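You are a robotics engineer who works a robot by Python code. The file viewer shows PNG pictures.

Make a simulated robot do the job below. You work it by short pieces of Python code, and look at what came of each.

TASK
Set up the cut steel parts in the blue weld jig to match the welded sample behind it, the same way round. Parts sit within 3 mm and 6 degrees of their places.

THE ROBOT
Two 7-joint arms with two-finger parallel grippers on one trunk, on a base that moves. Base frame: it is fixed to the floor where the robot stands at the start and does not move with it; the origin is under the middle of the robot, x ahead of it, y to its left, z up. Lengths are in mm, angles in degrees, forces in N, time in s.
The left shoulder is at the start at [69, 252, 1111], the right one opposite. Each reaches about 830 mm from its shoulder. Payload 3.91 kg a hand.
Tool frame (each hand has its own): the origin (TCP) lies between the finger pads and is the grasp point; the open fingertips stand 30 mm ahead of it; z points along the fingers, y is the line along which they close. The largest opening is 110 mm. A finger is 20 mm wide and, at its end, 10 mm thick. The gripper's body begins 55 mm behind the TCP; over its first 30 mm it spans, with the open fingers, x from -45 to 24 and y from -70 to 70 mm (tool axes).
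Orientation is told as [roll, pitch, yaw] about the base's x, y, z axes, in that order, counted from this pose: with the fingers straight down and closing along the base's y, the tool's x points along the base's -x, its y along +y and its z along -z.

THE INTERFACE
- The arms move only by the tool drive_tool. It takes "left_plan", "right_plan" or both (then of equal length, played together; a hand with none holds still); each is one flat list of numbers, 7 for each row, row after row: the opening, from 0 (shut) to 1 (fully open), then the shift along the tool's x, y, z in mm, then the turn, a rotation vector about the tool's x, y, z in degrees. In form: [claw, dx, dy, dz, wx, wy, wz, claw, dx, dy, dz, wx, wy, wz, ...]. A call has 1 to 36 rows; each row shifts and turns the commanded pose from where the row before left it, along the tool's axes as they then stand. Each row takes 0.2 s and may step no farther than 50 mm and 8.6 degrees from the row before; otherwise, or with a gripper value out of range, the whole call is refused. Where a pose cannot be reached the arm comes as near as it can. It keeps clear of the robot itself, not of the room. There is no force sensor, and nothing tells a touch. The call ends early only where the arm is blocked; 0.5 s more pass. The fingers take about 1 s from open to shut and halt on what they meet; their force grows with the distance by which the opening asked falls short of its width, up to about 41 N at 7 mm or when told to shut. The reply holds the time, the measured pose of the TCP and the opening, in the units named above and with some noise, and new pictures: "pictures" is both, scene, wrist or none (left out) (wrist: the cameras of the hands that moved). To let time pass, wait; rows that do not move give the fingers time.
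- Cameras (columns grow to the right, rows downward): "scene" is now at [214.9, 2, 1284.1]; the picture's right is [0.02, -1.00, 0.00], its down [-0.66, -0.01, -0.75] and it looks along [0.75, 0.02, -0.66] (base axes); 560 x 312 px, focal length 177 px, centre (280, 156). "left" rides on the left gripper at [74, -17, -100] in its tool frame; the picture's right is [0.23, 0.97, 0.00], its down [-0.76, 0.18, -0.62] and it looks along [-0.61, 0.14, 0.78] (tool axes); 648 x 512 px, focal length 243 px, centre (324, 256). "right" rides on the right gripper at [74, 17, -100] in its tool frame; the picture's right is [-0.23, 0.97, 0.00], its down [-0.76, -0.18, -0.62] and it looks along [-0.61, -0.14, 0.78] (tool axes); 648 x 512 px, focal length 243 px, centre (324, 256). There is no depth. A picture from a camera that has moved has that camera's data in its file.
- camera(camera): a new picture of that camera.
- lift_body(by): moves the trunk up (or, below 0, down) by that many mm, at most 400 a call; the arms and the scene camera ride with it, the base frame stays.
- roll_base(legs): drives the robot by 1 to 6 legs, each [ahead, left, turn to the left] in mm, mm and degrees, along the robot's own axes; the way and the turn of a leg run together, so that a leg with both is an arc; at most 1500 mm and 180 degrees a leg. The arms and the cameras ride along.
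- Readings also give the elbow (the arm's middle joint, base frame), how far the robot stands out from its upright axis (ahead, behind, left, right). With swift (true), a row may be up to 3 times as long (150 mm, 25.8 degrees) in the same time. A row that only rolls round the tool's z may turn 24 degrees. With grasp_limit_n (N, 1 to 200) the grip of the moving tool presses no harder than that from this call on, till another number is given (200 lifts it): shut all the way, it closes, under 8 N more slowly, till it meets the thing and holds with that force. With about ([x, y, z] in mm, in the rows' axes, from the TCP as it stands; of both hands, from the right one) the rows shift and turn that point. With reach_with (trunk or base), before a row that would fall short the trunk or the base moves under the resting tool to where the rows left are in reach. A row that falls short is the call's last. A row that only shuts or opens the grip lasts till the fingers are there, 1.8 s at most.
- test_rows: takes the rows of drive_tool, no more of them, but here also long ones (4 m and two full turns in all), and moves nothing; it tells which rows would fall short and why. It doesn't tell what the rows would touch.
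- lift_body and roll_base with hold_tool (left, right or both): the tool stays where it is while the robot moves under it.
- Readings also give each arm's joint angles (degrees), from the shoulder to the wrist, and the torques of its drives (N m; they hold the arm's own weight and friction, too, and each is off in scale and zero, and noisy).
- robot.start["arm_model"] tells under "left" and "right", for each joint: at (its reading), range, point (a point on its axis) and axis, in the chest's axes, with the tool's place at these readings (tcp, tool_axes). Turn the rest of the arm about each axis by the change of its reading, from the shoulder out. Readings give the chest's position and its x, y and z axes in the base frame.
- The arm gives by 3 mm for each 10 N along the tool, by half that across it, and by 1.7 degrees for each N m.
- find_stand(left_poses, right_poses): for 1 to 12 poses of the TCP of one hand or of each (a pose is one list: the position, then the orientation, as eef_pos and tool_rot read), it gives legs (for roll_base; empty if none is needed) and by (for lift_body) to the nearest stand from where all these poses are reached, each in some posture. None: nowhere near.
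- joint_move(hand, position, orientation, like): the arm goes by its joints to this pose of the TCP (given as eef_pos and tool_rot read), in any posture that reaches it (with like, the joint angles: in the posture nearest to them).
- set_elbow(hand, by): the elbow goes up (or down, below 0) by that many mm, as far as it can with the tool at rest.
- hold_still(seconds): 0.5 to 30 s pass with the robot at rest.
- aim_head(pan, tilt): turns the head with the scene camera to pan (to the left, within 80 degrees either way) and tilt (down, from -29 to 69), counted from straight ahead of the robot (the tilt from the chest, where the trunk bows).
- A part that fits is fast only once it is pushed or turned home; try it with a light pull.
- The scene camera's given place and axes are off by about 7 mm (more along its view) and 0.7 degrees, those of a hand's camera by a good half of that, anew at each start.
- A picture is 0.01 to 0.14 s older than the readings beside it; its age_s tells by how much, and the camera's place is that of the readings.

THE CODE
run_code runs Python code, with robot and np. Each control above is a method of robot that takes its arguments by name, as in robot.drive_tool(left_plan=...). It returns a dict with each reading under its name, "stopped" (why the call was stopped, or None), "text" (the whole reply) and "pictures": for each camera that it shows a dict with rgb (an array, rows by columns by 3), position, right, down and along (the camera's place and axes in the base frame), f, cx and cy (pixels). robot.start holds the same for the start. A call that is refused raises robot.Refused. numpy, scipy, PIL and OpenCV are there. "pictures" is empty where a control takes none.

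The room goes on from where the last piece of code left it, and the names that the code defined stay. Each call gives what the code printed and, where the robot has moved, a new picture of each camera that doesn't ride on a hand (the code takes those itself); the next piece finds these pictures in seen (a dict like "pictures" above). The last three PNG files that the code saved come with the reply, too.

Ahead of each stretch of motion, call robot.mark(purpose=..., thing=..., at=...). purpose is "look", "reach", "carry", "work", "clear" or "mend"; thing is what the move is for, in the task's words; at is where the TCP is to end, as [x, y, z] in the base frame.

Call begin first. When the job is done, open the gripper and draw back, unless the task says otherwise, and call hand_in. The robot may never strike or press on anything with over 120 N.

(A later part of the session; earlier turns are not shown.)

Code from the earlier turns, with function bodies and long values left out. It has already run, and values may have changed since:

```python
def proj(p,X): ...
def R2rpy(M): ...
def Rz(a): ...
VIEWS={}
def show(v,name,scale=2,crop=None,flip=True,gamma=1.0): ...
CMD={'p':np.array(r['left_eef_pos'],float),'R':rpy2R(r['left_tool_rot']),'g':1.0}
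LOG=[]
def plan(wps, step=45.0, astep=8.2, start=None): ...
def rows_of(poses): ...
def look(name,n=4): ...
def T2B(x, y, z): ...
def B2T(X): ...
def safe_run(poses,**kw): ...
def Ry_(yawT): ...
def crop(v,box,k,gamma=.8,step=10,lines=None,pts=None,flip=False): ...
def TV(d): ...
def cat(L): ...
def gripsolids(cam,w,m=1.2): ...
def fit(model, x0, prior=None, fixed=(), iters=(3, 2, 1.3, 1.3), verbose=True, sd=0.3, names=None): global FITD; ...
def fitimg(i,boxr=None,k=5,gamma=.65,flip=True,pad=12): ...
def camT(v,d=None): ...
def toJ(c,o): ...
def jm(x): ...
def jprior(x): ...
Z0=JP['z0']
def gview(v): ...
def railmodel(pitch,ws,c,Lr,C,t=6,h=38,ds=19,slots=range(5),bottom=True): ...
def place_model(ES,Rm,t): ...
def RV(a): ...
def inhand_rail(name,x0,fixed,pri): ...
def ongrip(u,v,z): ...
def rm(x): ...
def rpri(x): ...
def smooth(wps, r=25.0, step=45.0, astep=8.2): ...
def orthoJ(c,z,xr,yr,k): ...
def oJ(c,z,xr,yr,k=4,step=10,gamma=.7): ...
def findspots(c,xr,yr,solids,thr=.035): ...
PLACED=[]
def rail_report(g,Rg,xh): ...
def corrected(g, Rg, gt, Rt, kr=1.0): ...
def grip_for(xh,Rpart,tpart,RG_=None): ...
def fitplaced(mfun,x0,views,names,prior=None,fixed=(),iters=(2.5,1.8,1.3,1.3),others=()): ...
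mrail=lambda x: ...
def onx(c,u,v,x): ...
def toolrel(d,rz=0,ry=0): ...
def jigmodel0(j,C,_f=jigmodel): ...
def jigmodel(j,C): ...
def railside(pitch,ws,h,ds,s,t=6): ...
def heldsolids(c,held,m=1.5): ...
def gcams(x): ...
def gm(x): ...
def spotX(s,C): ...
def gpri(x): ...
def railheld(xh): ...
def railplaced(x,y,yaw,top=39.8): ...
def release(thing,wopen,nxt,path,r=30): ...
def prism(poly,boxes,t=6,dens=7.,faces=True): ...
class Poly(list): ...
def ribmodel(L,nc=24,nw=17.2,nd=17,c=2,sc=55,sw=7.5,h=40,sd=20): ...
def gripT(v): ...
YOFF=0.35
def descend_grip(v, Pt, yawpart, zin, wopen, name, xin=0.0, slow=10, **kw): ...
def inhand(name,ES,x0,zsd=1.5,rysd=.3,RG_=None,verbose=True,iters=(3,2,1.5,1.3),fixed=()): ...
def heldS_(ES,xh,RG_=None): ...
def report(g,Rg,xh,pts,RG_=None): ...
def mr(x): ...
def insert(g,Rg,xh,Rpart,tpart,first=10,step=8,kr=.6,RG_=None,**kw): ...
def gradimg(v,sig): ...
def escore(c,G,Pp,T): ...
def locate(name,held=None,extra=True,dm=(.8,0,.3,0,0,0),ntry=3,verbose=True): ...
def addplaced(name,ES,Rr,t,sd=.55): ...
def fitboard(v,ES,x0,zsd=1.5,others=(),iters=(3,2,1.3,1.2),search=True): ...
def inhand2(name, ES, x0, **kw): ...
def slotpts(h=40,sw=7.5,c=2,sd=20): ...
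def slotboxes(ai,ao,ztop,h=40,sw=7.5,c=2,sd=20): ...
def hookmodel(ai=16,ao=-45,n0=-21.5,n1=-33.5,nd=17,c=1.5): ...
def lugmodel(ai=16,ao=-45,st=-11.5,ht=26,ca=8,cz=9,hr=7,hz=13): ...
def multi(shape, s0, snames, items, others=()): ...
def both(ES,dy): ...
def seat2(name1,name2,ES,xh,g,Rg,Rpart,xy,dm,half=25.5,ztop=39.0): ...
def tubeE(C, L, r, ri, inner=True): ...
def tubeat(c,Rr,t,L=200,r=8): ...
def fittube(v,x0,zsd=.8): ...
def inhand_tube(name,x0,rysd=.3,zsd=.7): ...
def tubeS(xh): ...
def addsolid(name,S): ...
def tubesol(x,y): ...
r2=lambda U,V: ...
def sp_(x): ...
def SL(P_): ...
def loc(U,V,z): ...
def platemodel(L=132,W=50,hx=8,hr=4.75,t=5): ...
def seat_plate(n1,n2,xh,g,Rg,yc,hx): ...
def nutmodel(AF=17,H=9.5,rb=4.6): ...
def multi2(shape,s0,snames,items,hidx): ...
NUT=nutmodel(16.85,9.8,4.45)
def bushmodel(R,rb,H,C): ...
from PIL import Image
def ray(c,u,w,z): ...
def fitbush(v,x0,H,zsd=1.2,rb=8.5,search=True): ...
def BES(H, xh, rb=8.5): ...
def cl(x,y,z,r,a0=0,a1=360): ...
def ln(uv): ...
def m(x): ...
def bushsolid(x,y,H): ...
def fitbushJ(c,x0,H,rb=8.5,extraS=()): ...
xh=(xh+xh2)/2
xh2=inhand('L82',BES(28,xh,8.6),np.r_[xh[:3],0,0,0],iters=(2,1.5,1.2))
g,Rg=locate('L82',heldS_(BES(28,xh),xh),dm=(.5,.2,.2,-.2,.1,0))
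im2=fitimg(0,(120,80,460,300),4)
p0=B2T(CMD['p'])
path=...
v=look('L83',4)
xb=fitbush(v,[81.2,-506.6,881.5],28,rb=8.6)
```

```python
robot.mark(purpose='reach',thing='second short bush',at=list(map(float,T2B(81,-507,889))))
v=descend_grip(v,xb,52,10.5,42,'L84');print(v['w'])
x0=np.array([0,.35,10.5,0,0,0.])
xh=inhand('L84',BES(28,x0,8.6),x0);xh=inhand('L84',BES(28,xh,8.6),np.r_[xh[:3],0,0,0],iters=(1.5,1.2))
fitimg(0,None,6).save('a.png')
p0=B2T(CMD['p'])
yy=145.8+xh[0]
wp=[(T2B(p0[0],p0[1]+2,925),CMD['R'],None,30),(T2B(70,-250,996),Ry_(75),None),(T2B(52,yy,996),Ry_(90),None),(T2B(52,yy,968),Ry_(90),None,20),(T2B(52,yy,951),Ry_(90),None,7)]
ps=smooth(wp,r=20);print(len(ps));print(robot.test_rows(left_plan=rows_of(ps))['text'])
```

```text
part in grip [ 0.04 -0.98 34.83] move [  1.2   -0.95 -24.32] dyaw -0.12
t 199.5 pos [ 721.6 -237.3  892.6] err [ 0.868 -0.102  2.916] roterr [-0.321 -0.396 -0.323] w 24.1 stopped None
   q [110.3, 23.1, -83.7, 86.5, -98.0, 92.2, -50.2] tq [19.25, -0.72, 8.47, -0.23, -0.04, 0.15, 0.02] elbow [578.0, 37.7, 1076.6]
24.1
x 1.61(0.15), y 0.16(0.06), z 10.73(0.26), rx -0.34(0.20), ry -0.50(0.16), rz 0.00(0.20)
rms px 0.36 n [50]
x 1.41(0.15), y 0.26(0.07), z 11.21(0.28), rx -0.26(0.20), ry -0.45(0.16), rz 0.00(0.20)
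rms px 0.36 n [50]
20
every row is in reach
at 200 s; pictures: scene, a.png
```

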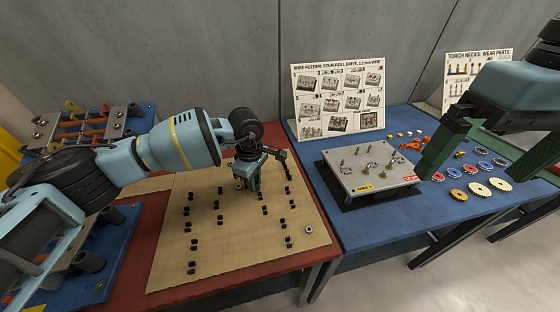

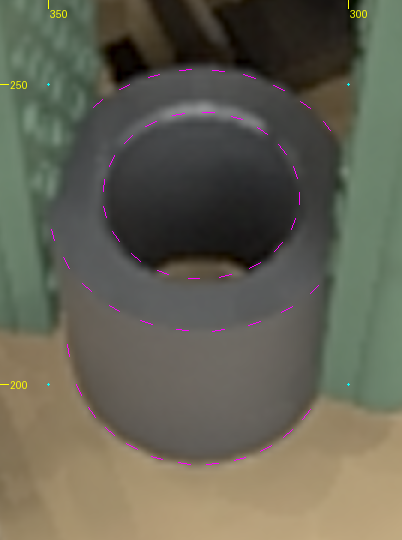

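```python
robot.mark(purpose='carry',thing='second short bush',at=list(map(float,T2B(52,146,909))))
safe_run(ps)
v=look('L85',4)
xh2=inhand('L85',BES(28,xh,8.6),np.r_[xh[:3],0,0,0],iters=(2,1.5,1.2));im1=fitimg(0,None,5)
g,Rg=locate('L85',heldS_(BES(28,xh),xh),dm=(0,0,.5,-.25,0,0));im2=fitimg(0,(140,0,600,300),3)
report(g,Rg,xh2,[(0,0,0),(0,0,-28)])
im2.save('b.png')
```

```text
t 204.0 pos [575.5 399.2 949.7] err [ 3.273 -1.862 -1.3  ] roterr [-0.259 -0.251 -0.244] w 24.2 stopped None
   q [104.1, 95.1, -71.7, 75.1, -89.3, 93.6, -94.6] tq [5.5, 4.64, 8.66, -0.46, 0.08, 0.04, -0.06] elbow [285.2, 291.2, 1121.6]
x 1.52(0.15), y 0.36(0.06), z 11.26(0.25), rx -0.09(0.20), ry -0.23(0.16), rz -0.00(0.20)
rms px 0.34 n [51]
scores [5.89, 5.89, 5.88]
L85 d [ 0.53  1.1   0.71 -0.06 -0.2   0.05] sd [0.16 0.21 0.13 0.08 0.06 0.03] edges 203 rms 0.83 spots 0 rms px None
   grip [ 54.93 146.65 952.14] rpy [-0.29  0.31 89.86] | cmd [ 52.   147.21 951.  ] [ 0.  0. 90.] | read [ 54.9 144.8 949.7]
  part point (0, 0, 0) [ 54.63 145.07  75.28]
  part point (0, 0, -28) [ 54.73 145.04  47.28]
at 204 s; pictures: scene, b.png
```

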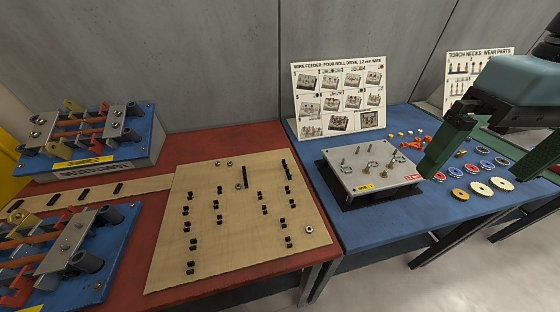

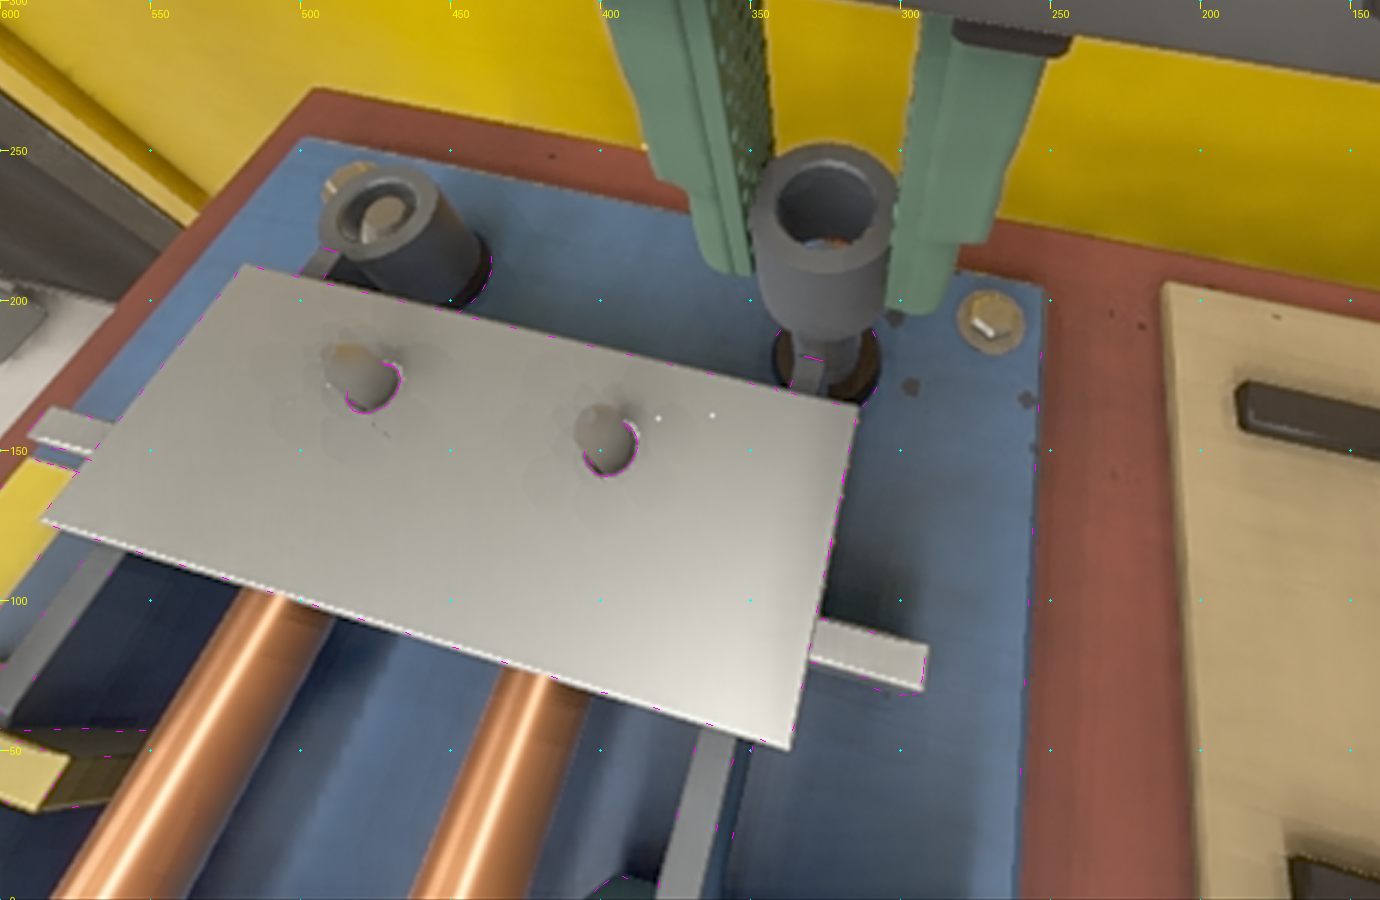

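```python
fitbushJ(v['cj'],[-55,145,Z0+33],28,8.6,extraS=[s_ for p_ in PLACED if p_['name'] in('plateL','railN') for s_ in p_['S']])
xh=(xh+xh2)/2
t=g+Rg@xh[:3];print(t-[0,0,Z0])
p=CMD['p'].copy();Rr=CMD['R']
dz=Z0+32.3-t[2]
ps=plan([(p+TV([0,1.2,-4]),Rr,None,8),(p+TV([0,1.2,-11]),Rr,None,8),(p+TV([0,.1,-18]),Rr,None,7),(p+TV([0,.1,dz]),Rr,None,7)])
safe_run(ps)
v=look('L86',4)
xh2=inhand('L86',BES(28,xh,8.6),np.r_[xh[:3],0,0,0],iters=(2,1.5,1.2))
g,Rg=locate('L86',heldS_(BES(28,xh),xh),dm=(0,0,.5,-.25,0,0));im2=fitimg(0,(230,80,600,320),4)
report(g,Rg,xh2,[(0,0,0),(0,0,-28)])
im2.save('b.png')
```

```text
x -56.40(0.31), y 145.20(0.19), z 898.18(0.40)
rms px 0.31 n [58]
   top above plate 32.57
[ 54.681 145.128  75.309]
t 206.0 pos [572.8 400.5 909.6] err [ 0.591 -0.66   1.609] roterr [-0.259 -0.251 -0.244] w 24.2 stopped None
   q [100.0, 95.2, -75.7, 75.2, -86.9, 85.9, -94.7] tq [4.55, 6.07, 7.69, -1.12, 0.09, 0.05, -0.09] elbow [282.1, 293.2, 1119.7]
x 2.08(0.19), y 0.34(0.06), z 10.40(0.31), rx -0.04(0.24), ry 0.01(0.24), rz -0.00(0.20)
rms px 0.37 n [41]
scores [5.59, 5.57, 5.57]
L86 d [-0.67 -0.87  1.32 -0.04 -0.45  0.07] sd [0.12 0.26 0.12 0.14 0.05 0.03] edges 130 rms 0.82 spots 0 rms px None
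   grip [ 54.46 147.48 910.48] rpy [-0.57  0.22 89.98] | cmd [ 52.   147.31 907.99] [ 0.  0. 90.] | read [ 52.5 146.5 909.6]
  part point (0, 0, 0) [ 54.23 145.35  34.48]
  part point (0, 0, -28) [ 54.49 145.24   6.48]
at 206 s; pictures: scene, b.png
```

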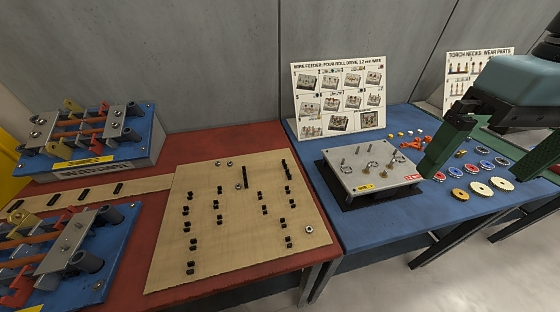

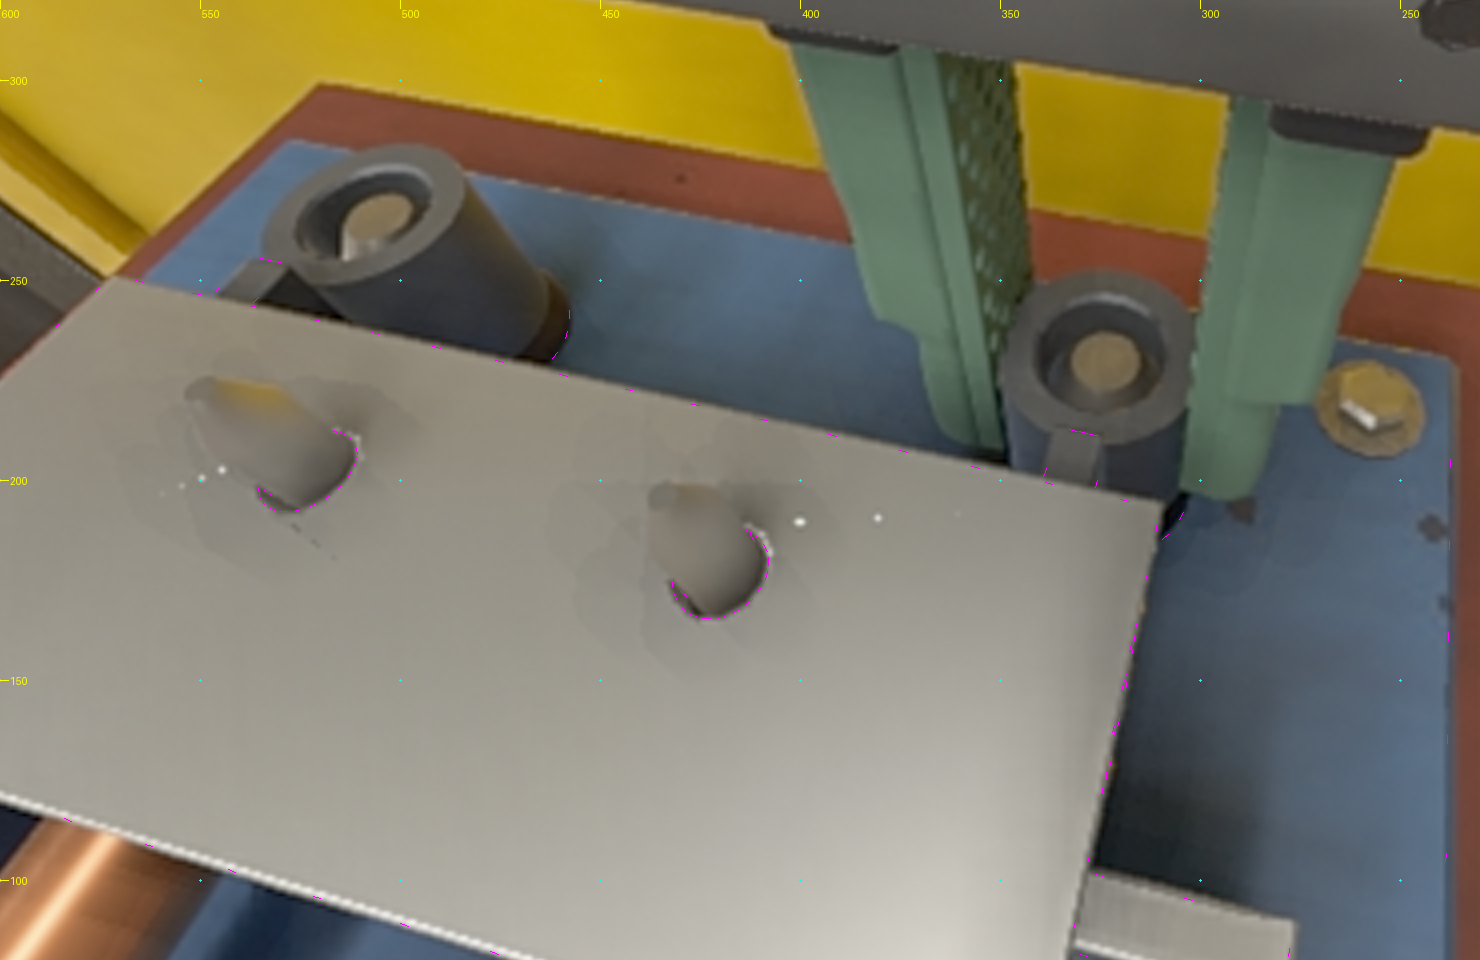

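```python
addsolid('bushFL',bushsolid(55,145,28))
p0=B2T(CMD['p'])
path=[(T2B(p0[0],p0[1],940),Ry_(90),40,22),(T2B(p0[0],p0[1],988),Ry_(90),38,40),(T2B(75,-230,985),Ry_(95),32),(T2B(93,-454.5,935),Ry_(98.5),30),(T2B(93,-454.5,912),Ry_(98.5),30,25),(T2B(93,-454.5,897),Ry_(98.5),30,8)]
r=release('second short bush',40,'nut',path,r=20)
v=look('L87',4);print(gripT(v)[0],R2rpy(gripT(v)[1]),gripT(v)[0]-B2T(v['cp']))
xn=fitboard(v,NUT,[94.3,-454,863.5,8.5]);fitimg(0,None,10).save('a.png')
show(v,'b.png',1.5)
```

```text
t 210.9 pos [ 723.9 -182.1  898.9] err [1.253 0.88  1.9  ] roterr [-0.124 -0.254  0.056] w 30.9 stopped None
   q [106.7, 30.7, -76.0, 91.8, -100.6, 97.5, -7.0] tq [18.38, 0.04, 8.69, 0.2, -0.05, 0.11, -0.03] elbow [561.9, 79.8, 1053.2]
[  95.268 -453.728  898.61 ] [-0.165  0.343 98.694] [2.268 0.772 1.61 ]
search (np.float64(0.0), np.float64(-1.0), -1) 3.53
x 94.36(0.10), y -454.77(0.23), z 862.45(0.51), yaw 9.53(0.60), tilt 0.03(0.12)
rms px 0.34 n [57]
at 211 s; pictures: scene, a.png, b.png
```

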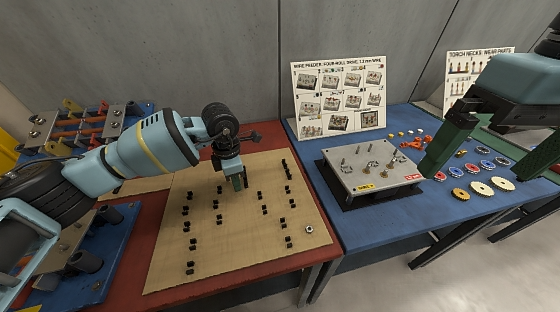

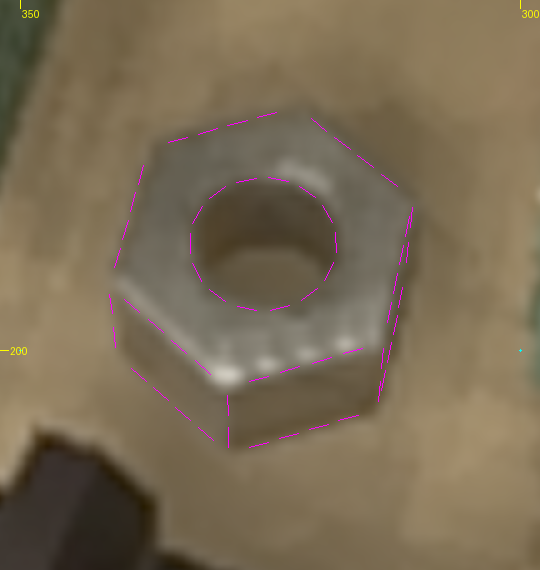

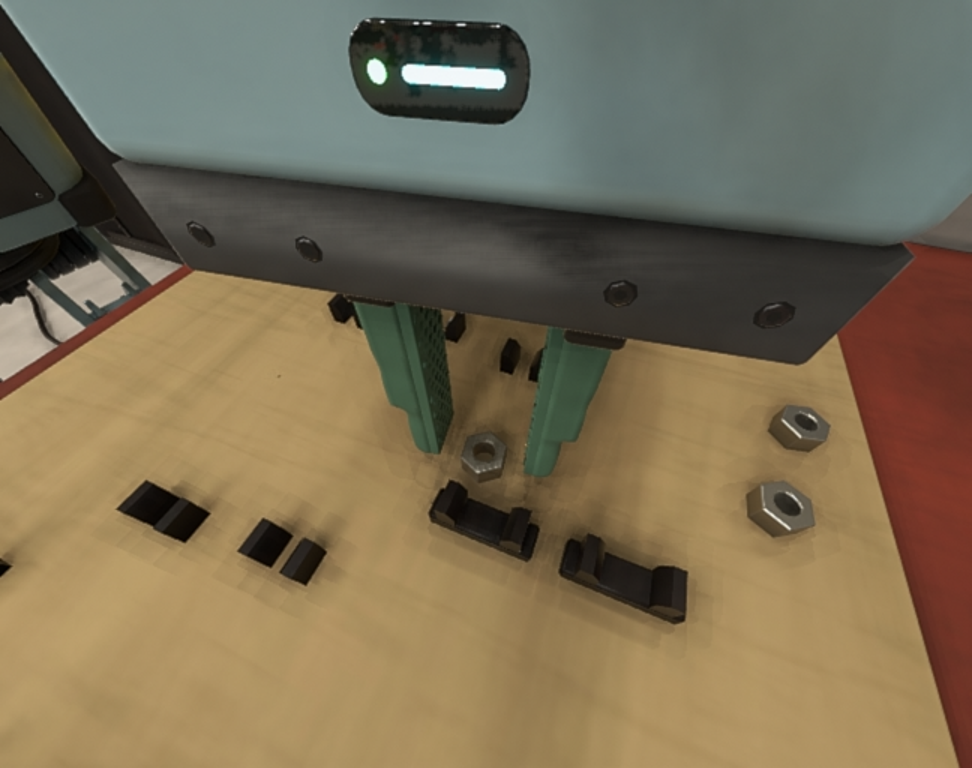

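```python
robot.mark(purpose='reach',thing='nut',at=list(map(float,T2B(92.5,-455.5,883.5))))
v=descend_grip(v,xn[:3],90+9.2,22.5,30,'L88',xin=-.5,slow=6);print(v['w'])
x0=np.array([0,.35,22.5,0,0,0.])
xh=inhand('L88',NUT,x0,zsd=1.0);fitimg(0,(295,175,360,235),12).save('a.png')
print(gripT(v)[0]-B2T(v['cp']))
```

```text
part in grip [ 0.67  1.16 36.16] move [ -0.57  -1.36 -13.66] dyaw 0.51
t 212.3 pos [ 722.8 -184.5  885.3] err [ 0.462 -0.081  1.959] roterr [-0.216 -0.289 -0.05 ] w 18.5 stopped None
   q [105.6, 30.3, -76.5, 91.5, -101.6, 96.4, -6.5] tq [19.0, -0.28, 8.91, 0.75, -0.06, 0.12, 0.03] elbow [562.3, 81.1, 1043.3]
18.5
x -0.78(0.25), y 0.56(0.08), z 22.25(0.44), rx 0.18(0.36), ry -0.20(0.27), rz 0.09(0.19)
rms px 0.34 n [51]
[1.749 0.216 2.58 ]
at 212 s; pictures: scene, a.png
```

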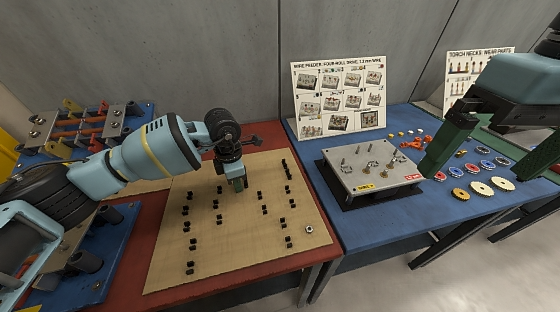

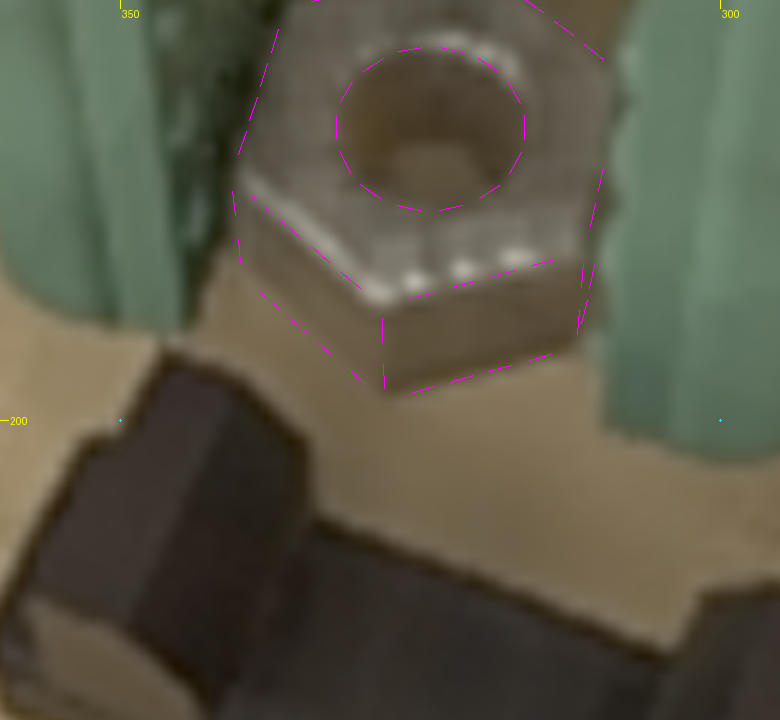

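```python
rr=robot.camera(camera='left');print({k:rr[k] for k in rr if 'grip' in k or k=='clock'})
v=look('L89',6)
c=gview(v)
def fl(w):
    L=[]
    for s in (-1,1):
        y=YOFF+s*w/2
        L+=[proj(c,np.array([[10,y,30],[-10,y,30]],float)),proj(c,np.array([[10,y,30],[10,y,10]],float))]
    return L
a=crop(c,(285,185,365,255),11,.6,step=50,lines=fl(18.5),flip=True);b=crop(c,(285,185,365,255),11,.6,step=50,lines=[],flip=True)
c2=gview(VIEWS['L48']);d=crop(c2,(285,185,365,255),11,.6,step=50,lines=fl(15.),flip=True)
im=Image.new('RGB',(1760,770));im.paste(a,(0,0));im.paste(b,(880,0));im.save('a.png');d.save('b.png')
print([ (np.round(l['w'],1),l['tq']) for l in LOG[-3:]])
```

```text
{}
[(np.float64(40.2), [4.8, 7.43, 8.1, -0.9, 0.07, 0.11, 0.03]), (np.float64(30.9), [18.38, 0.04, 8.69, 0.2, -0.05, 0.11, -0.03]), (np.float64(18.5), [19.0, -0.28, 8.91, 0.75, -0.06, 0.12, 0.03])]
at 212 s; pictures: a.png, b.png
```

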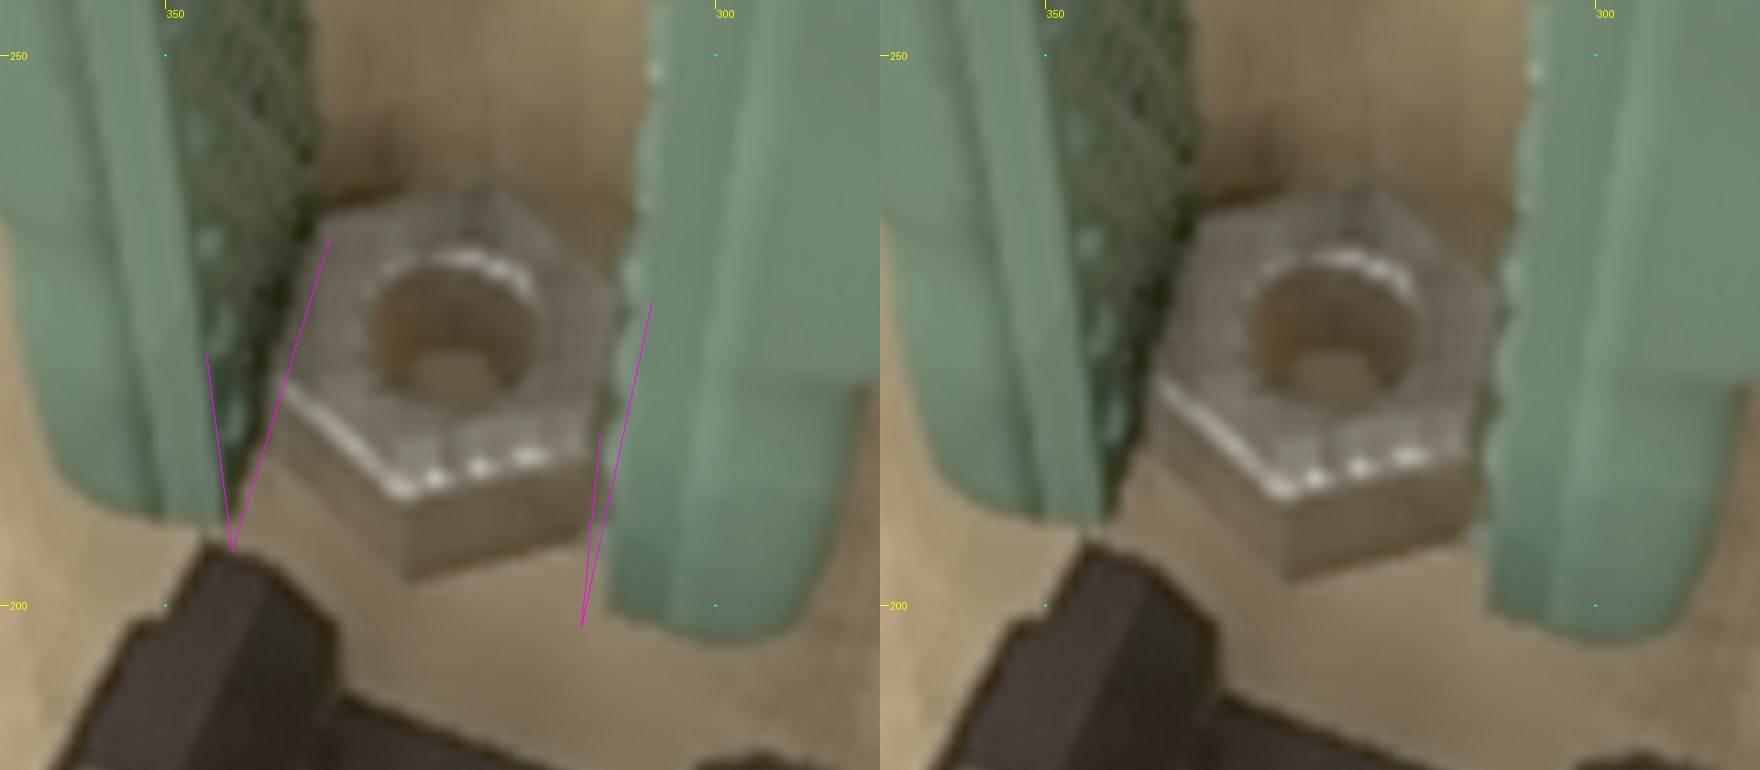

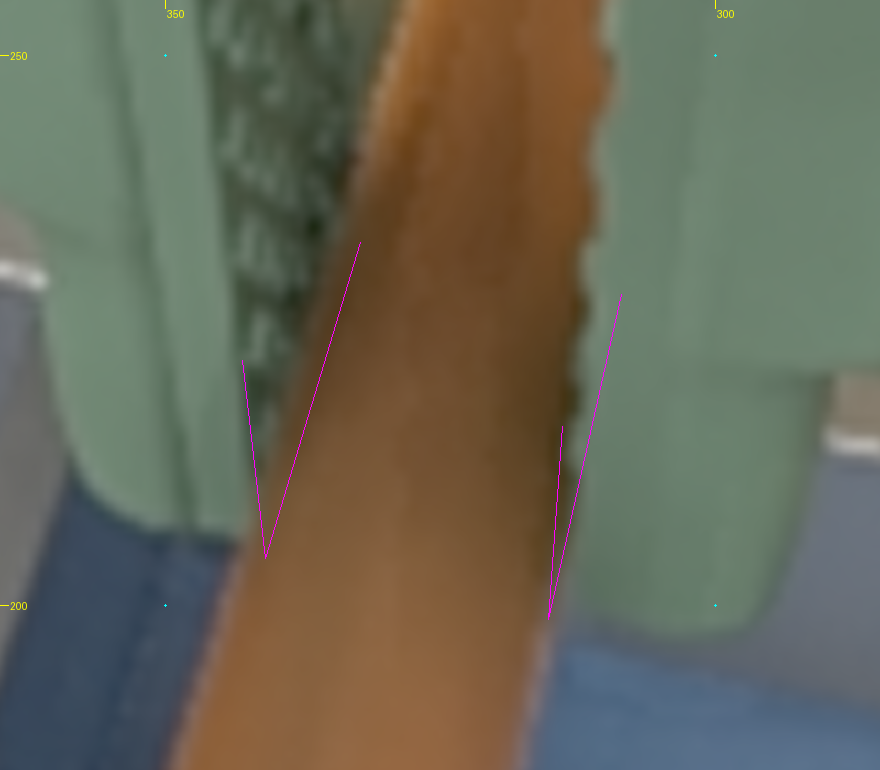

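```python
robot.mark(purpose='carry',thing='nut',at=list(map(float,T2B(21,104,943))))
p0=B2T(CMD['p'])
safe_run(plan([(T2B(p0[0],p0[1]+1,p0[2]+28),CMD['R'],None,14)]))
v=look('L90',4)
xh2=inhand('L90',NUT,np.r_[xh[:3],0,0,0],zsd=1.0);fitimg(0,(285,185,365,255),11).save('a.png')
```

```text
t 213.3 pos [ 723.2 -184.5  913.8] err [ 1.045 -1.064  2.459] roterr [-0.216 -0.289 -0.05 ] w 18.5 stopped None
   q [107.9, 30.2, -75.2, 91.8, -99.6, 99.0, -6.1] tq [19.36, -0.5, 9.08, 0.73, -0.1, 0.24, 0.05] elbow [562.5, 78.6, 1058.9]
x -0.36(0.24), y 0.17(0.07), z 21.01(0.43), rx -0.18(0.36), ry 0.01(0.27), rz 0.14(0.19)
rms px 0.33 n [49]
at 213 s; pictures: scene, a.png
```

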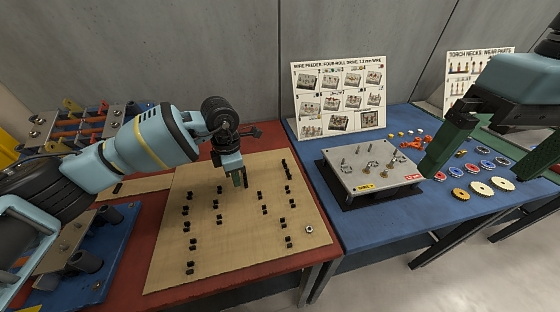

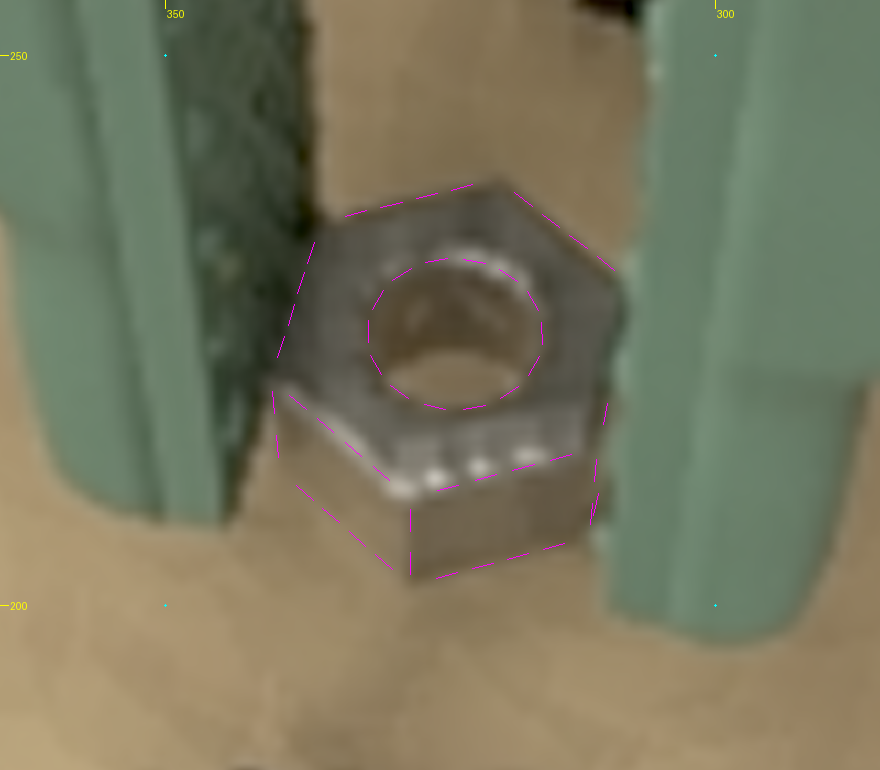

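```python
xh=np.array([-.6,.35,21.7,0,-.1,0])
p0=B2T(CMD['p'])
wp=[(T2B(p0[0]-2,p0[1]+10,935),CMD['R'],None,35),(T2B(55,-230,988),Ry_(93),None),(T2B(21.3,104.3,988),Ry_(90),None),(T2B(21.3,104.3,962),Ry_(90),None,8)]
ps=smooth(wp,r=16);safe_run(ps)
v=look('L91',4)
xh2=inhand('L91',NUT,np.r_[xh[:3],0,0,0],zsd=.6);im1=fitimg(0,(285,160,365,255),8)
g,Rg=locate('L91',heldS_(NUT,xh),dm=(0,0,.7,-.25,-.1,0));im2=fitimg(0,(140,0,560,300),3)
report(g,Rg,xh2,[(0,0,0),(0,0,-10)])
im1.save('a.png');im2.save('b.png')
```

```text
t 217.1 pos [551.4 353.  961.5] err [ 1.502 -0.262 -0.5  ] roterr [-0.258 -0.252  0.056] w 18.5 stopped None
   q [102.0, 101.7, -70.1, 90.5, -86.2, 93.1, -84.9] tq [3.94, 5.49, 8.48, -1.05, -0.1, 0.06, 0.01] elbow [250.2, 292.2, 1132.7]
x 0.23(0.21), y 0.24(0.07), z 20.56(0.37), rx -0.12(0.35), ry -0.12(0.26), rz 0.02(0.19)
rms px 0.28 n [49]
scores [5.1, 5.09, 5.04]
L91 d [ 0.47 -0.18  0.86 -0.1  -0.05  0.04] sd [0.14 0.13 0.09 0.05 0.04 0.02] edges 408 rms 0.72 spots 3 rms px 0.29
   grip [ 23.75 104.19 962.92] rpy [-0.24  0.45 90.3 ] | cmd [ 21.3 104.3 962. ] [ 0.  0. 90.] | read [ 22.7 103.8 961.5]
  part point (0, 0, 0) [ 23.59 103.8   76.75]
  part point (0, 0, -10) [ 23.61 103.74  66.75]
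at 217 s; pictures: scene, a.png, b.png
```

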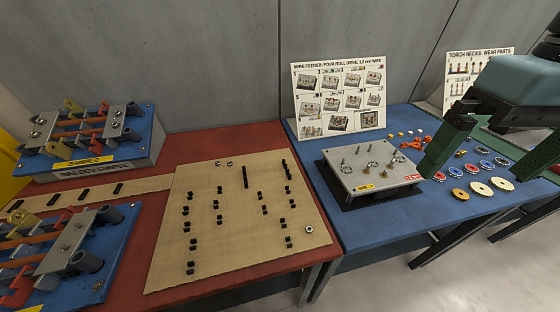

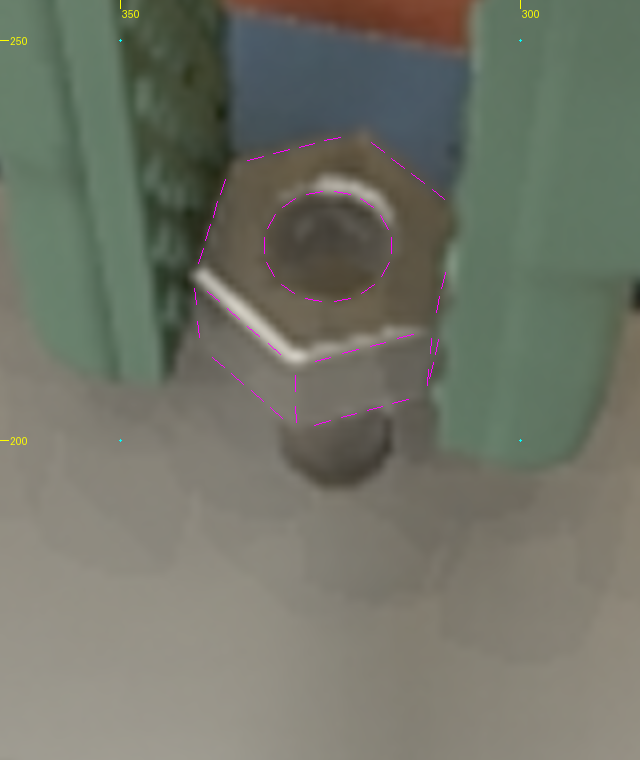

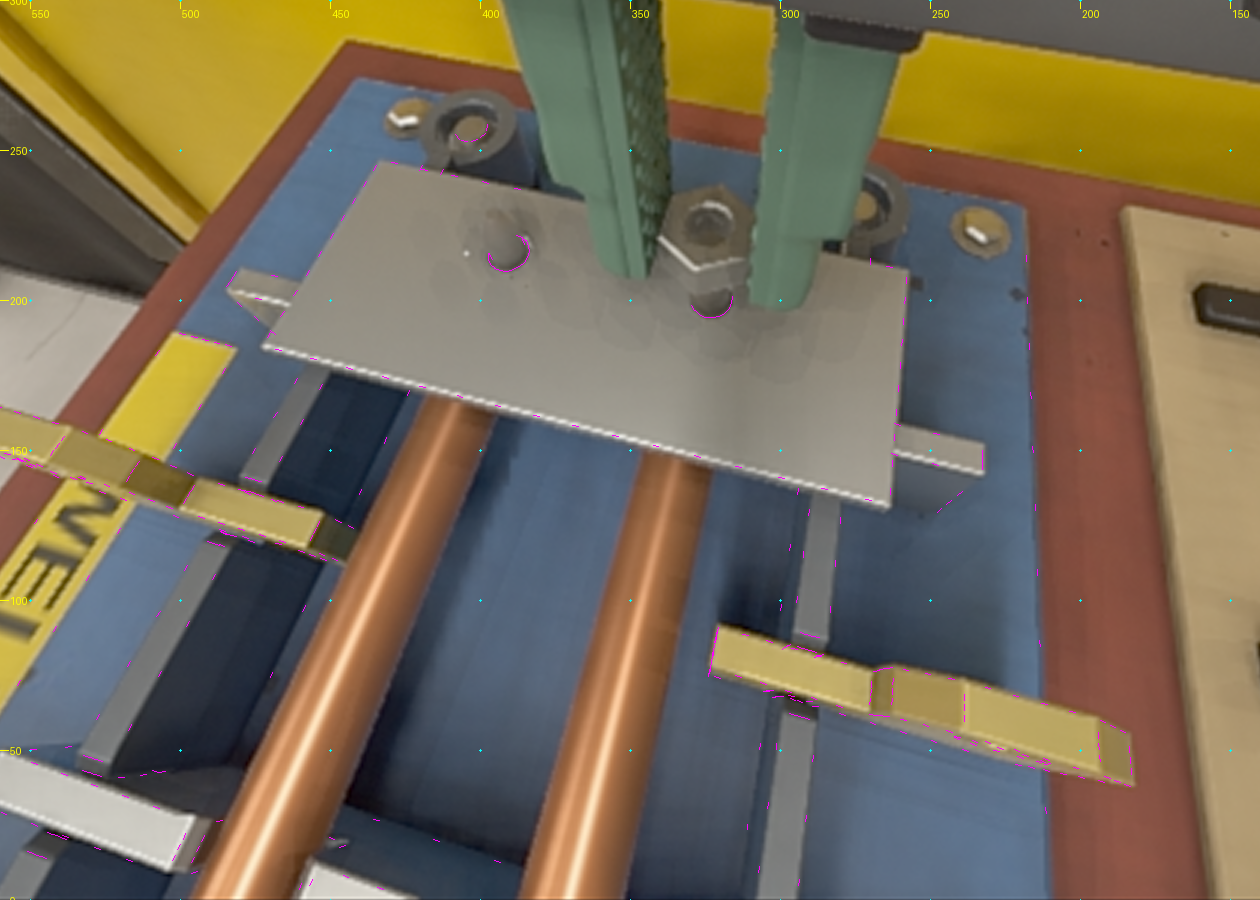

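```python
xh=np.array([-.3,.3,21.4,0,-.1,0])
insert(g,Rg,xh,Rz(0),[24,105,Z0+54.3],first=4,step=5,kr=.5)
v=look('L92',4)
xh2=inhand('L92',NUT,np.r_[xh[:3],0,0,0],zsd=.6);im1=fitimg(0,(285,180,365,255),10)
g,Rg=locate('L92',heldS_(NUT,xh),dm=(0,0,.7,-.25,-.1,0))
report(g,Rg,xh,[(0,0,0),(0,0,-10)]);report(g,Rg,xh2,[(0,0,0)])
im1.save('a.png')
```

```text
move [  0.51   0.61 -21.61] turn [ 0.18  0.12 -0.15]
t 218.4 pos [550.7 353.8 941.6] err [ 0.418 -0.159  1.211] roterr [-0.607 -0.435 -0.192] w 18.5 stopped None
   q [100.4, 101.8, -72.4, 90.6, -85.9, 89.1, -85.6] tq [2.86, 5.84, 8.24, -0.79, -0.06, 0.18, -0.02] elbow [250.2, 292.2, 1132.7]
x -0.28(0.22), y 0.30(0.07), z 21.48(0.39), rx 0.03(0.35), ry -0.36(0.27), rz 0.01(0.19)
rms px 0.36 n [45]
scores [5.02, 5.01, 4.93]
L92 d [ 0.39 -1.27  0.15 -0.21 -0.13 -0.07] sd [0.12 0.11 0.08 0.04 0.04 0.01] edges 372 rms 0.75 spots 3 rms px 0.37
   grip [ 24.26 105.1  942.1 ] rpy [-0.3   0.45 89.8 ] | cmd [ 21.81 104.91 940.39] [ 0.12 -0.18 89.85] | read [ 22.2 104.7 941.6]
  part point (0, 0, 0) [ 24.07 105.23  55.1 ]
  part point (0, 0, -10) [ 24.12 105.17  45.1 ]
  part point (0, 0, 0) [ 24.07 105.22  55.01]
at 218 s; pictures: scene, a.png
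```

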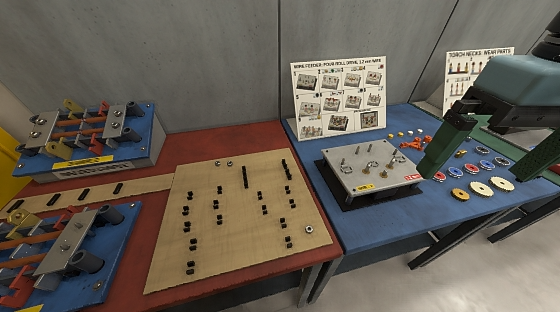

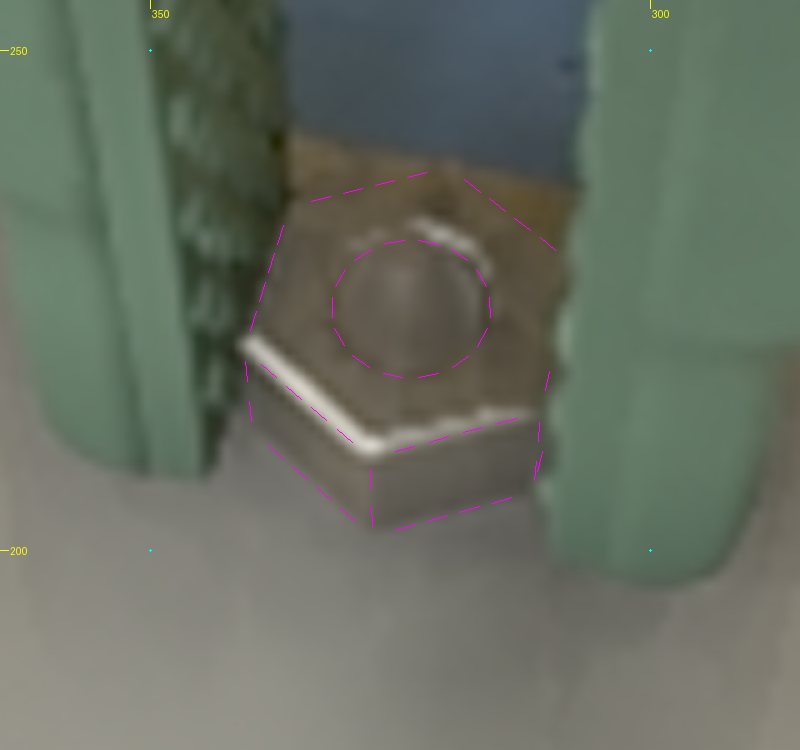

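```python
addsolid('nutFL',place_model(NUT,np.eye(3),np.array([24,105,Z0+54.8]))[1])
p0=B2T(CMD['p'])
path=[(T2B(p0[0],p0[1],962),Ry_(90),30,15),(T2B(p0[0],p0[1],988),Ry_(90),30,40),(T2B(150,-230,980),Ry_(78),30),(T2B(214.8,-390,935),Ry_(72),30),(T2B(214.8,-390,912),Ry_(72),30,25),(T2B(214.8,-390,897),Ry_(72),30,8)]
r=release('nut',29,'second nut',path,r=20)
v=look('L93',4);print(gripT(v)[0],R2rpy(gripT(v)[1]),gripT(v)[0]-B2T(v['cp']))
xn=fitboard(v,NUT,[216.5,-389.7,863.3,-18]);fitimg(0,None,10).save('a.png')
show(v,'b.png',1.5)
```

```text
t 222.8 pos [832.4 -98.1 899. ] err [ 1.813 -0.82   2.   ] roterr [-0.238 -0.271 -0.144] w 29.5 stopped None
   q [108.9, 27.7, -73.7, 61.9, -103.2, 95.6, -60.4] tq [20.82, 0.95, 7.4, 1.52, -0.04, 0.09, 0.0] elbow [572.3, 63.8, 1066.0]
[ 217.27 -389.93  899.19] [-0.069  0.069 72.035] [2.47 0.07 2.19]
search (np.float64(1.0), np.float64(-1.0), 1) 3.54
x 217.65(0.05), y -389.80(0.25), z 863.31(0.48), yaw -15.85(0.74), tilt 0.04(0.12)
rms px 0.29 n [57]
at 223 s; pictures: scene, a.png, b.png
```

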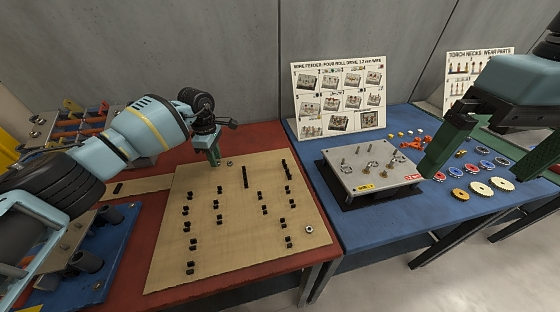

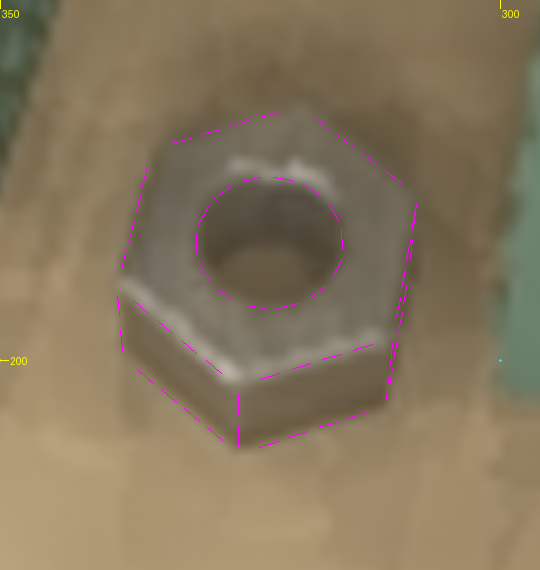

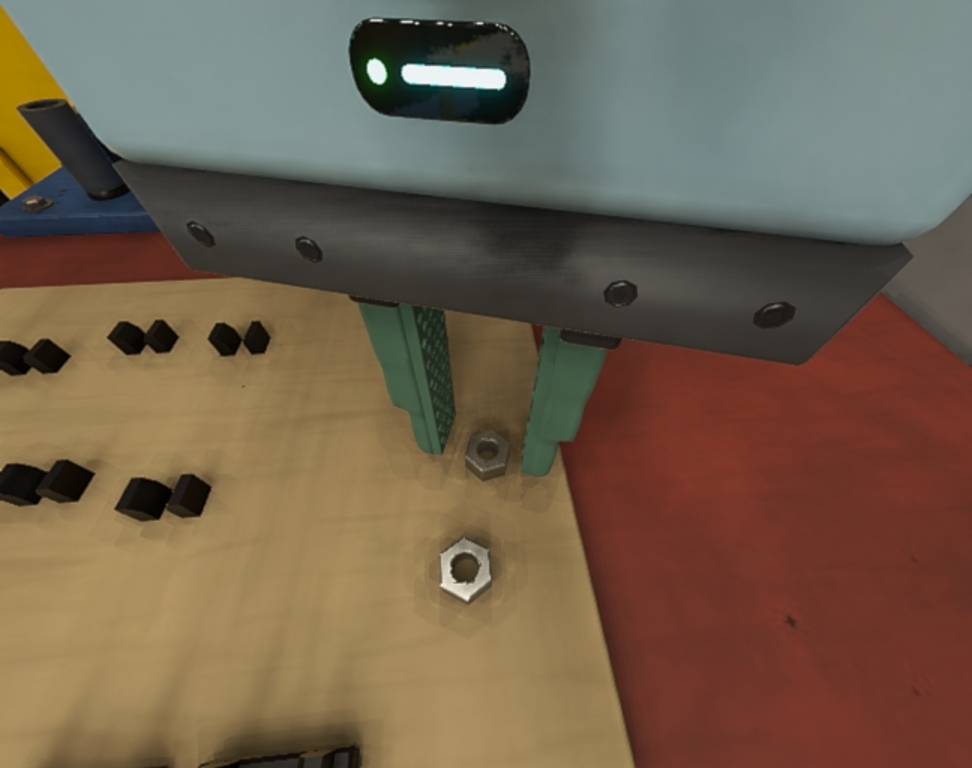

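```python
print('N3');xn3=fitboard(v,NUT,[206.5,-432.3,863.3,-1])
robot.mark(purpose='reach',thing='second nut',at=list(map(float,T2B(215,-390,883.5))))
v=descend_grip(v,xn[:3],90-16.8,22.3,30,'L94',xin=-.5,slow=6);print(v['w'])
x0=np.array([0,.35,22,0,0,0.])
xh=inhand('L94',NUT,x0,zsd=.7);fitimg(0,(285,185,365,255),11).save('a.png')
print(gripT(v)[0]-B2T(v['cp']))
```

```text
N3
search (np.float64(0.0), np.float64(0.0), -2) 6.05
x 206.36(0.04), y -432.06(0.09), z 859.98(0.43), yaw 0.32(0.54), tilt -0.08(0.12)
rms px 0.43 n [55]
part in grip [-0.29 -0.28 35.88] move [  0.54  -0.42 -13.58] dyaw 1.16
t 224.1 pos [832.2 -97.  886.6] err [1.001 0.592 3.176] roterr [-0.21  -0.077 -0.109] w 18.4 stopped None
   q [107.7, 27.8, -74.0, 61.7, -103.7, 94.4, -59.7] tq [21.39, 0.91, 7.43, 1.05, -0.05, 0.04, -0.01] elbow [570.4, 63.9, 1058.3]
18.4
x 1.25(0.21), y 0.29(0.07), z 22.06(0.38), rx 0.13(0.34), ry -0.36(0.27), rz -0.03(0.19)
rms px 0.31 n [52]
[1.613 0.971 2.405]
at 224 s; pictures: scene, a.png
```

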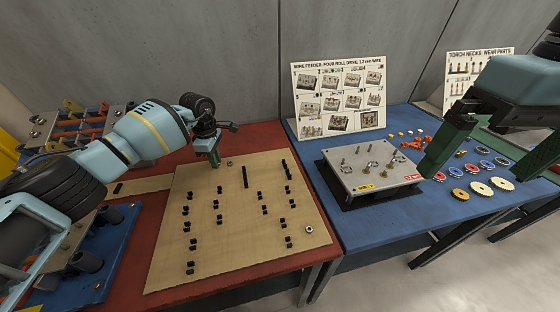

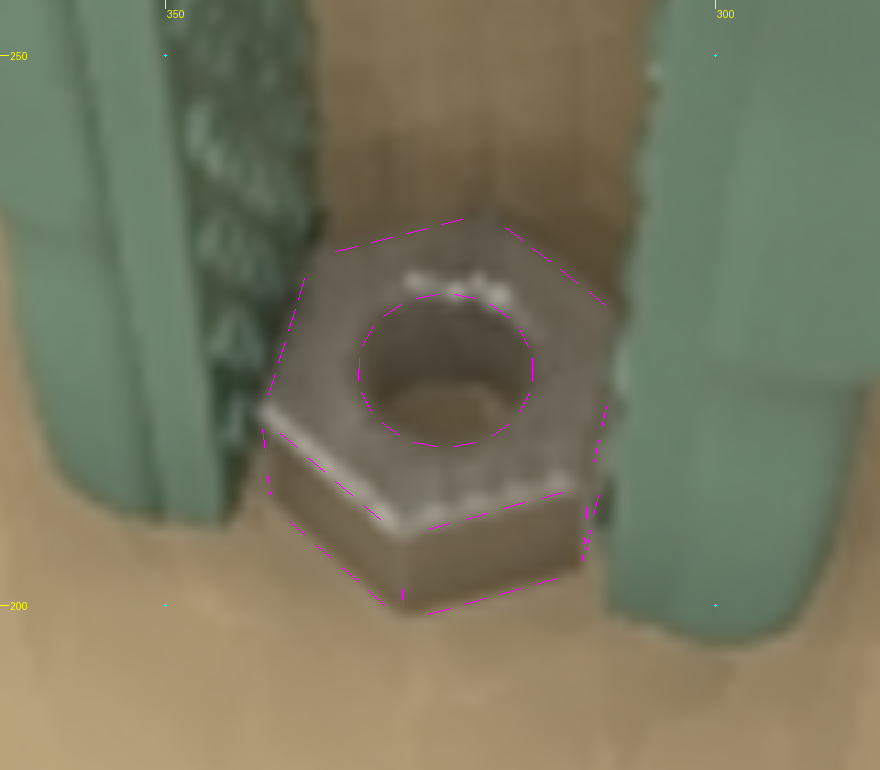

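```python
robot.mark(purpose='carry',thing='second nut',at=list(map(float,T2B(-26.7,106,941))))
p0=B2T(CMD['p'])
wp=[(T2B(p0[0]-1,p0[1]+2,920),CMD['R'],None,22),(T2B(130,-230,988),Ry_(80),None),(T2B(-26.7,106.3,988),Ry_(90),None),(T2B(-26.7,106.3,962),Ry_(90),None,8)]
ps=smooth(wp,r=16);safe_run(ps)
v=look('L95',4)
xh2=inhand('L95',NUT,np.r_[xh[:3],0,0,0],zsd=.6);im1=fitimg(0,(285,160,365,255),8)
g,Rg=locate('L95',heldS_(NUT,xh),dm=(0,0,.7,-.25,-.1,0));im2=fitimg(0,(100,0,520,300),3)
report(g,Rg,xh,[(0,0,-10)]);report(g,Rg,xh2,[(0,0,-10)])
im2.save('b.png')
def fitnutJ(c,x0,extraS=()):
    def m(x):
        E,S=place_model(NUT,Rz(x[3]),x[:3]);return [(c,E,S+list(extraS))]
    x=fit(m,np.array(x0,float),lambda x:np.array([(x[2]-x0[2])/1.]),names=['x','y','z','yaw'],iters=(2.5,1.5,1.2));print('   top above plate',round(x[2]-Z0,2));return x
fitnutJ(v['cj'],[24,105,Z0+54.8,0],gripsolids(v['cj'],v['w']));fitimg(0,None,10).save('a.png')
```

```text
t 228.0 pos [503.3 346.1 961.5] err [ 0.958 -0.344 -0.5  ] roterr [-0.142 -0.331 -0.044] w 18.4 stopped None
   q [103.7, 110.4, -74.0, 99.3, -84.4, 90.6, -85.0] tq [1.37, 4.87, 8.35, -0.9, 0.06, 0.09, 0.07] elbow [196.6, 289.7, 1145.8]
x 2.21(0.19), y 0.19(0.06), z 20.26(0.35), rx 0.16(0.33), ry -0.07(0.26), rz -0.07(0.19)
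rms px 0.26 n [51]
scores [5.11, 5.11, 5.11]
L95 d [ 0.57  0.3   0.35 -0.3   0.09  0.02] sd [0.16 0.15 0.06 0.05 0.04 0.02] edges 341 rms 0.82 spots 4 rms px 0.4
   grip [-24.86 107.32 962.38] rpy [-0.13  0.35 90.03] | cmd [-26.7 106.3 962. ] [ 0.  0. 90.] | read [-25.8 105.8 961.5]
  part point (0, 0, -10) [-25.05 105.94  64.72]
  part point (0, 0, -10) [-24.95 104.94  66.53]
x 23.22(0.11), y 104.61(0.20), z 921.79(0.45), yaw -1.22(0.65)
rms px 0.32 n [58]
   top above plate 56.18
at 228 s; pictures: scene, b.png, a.png
```

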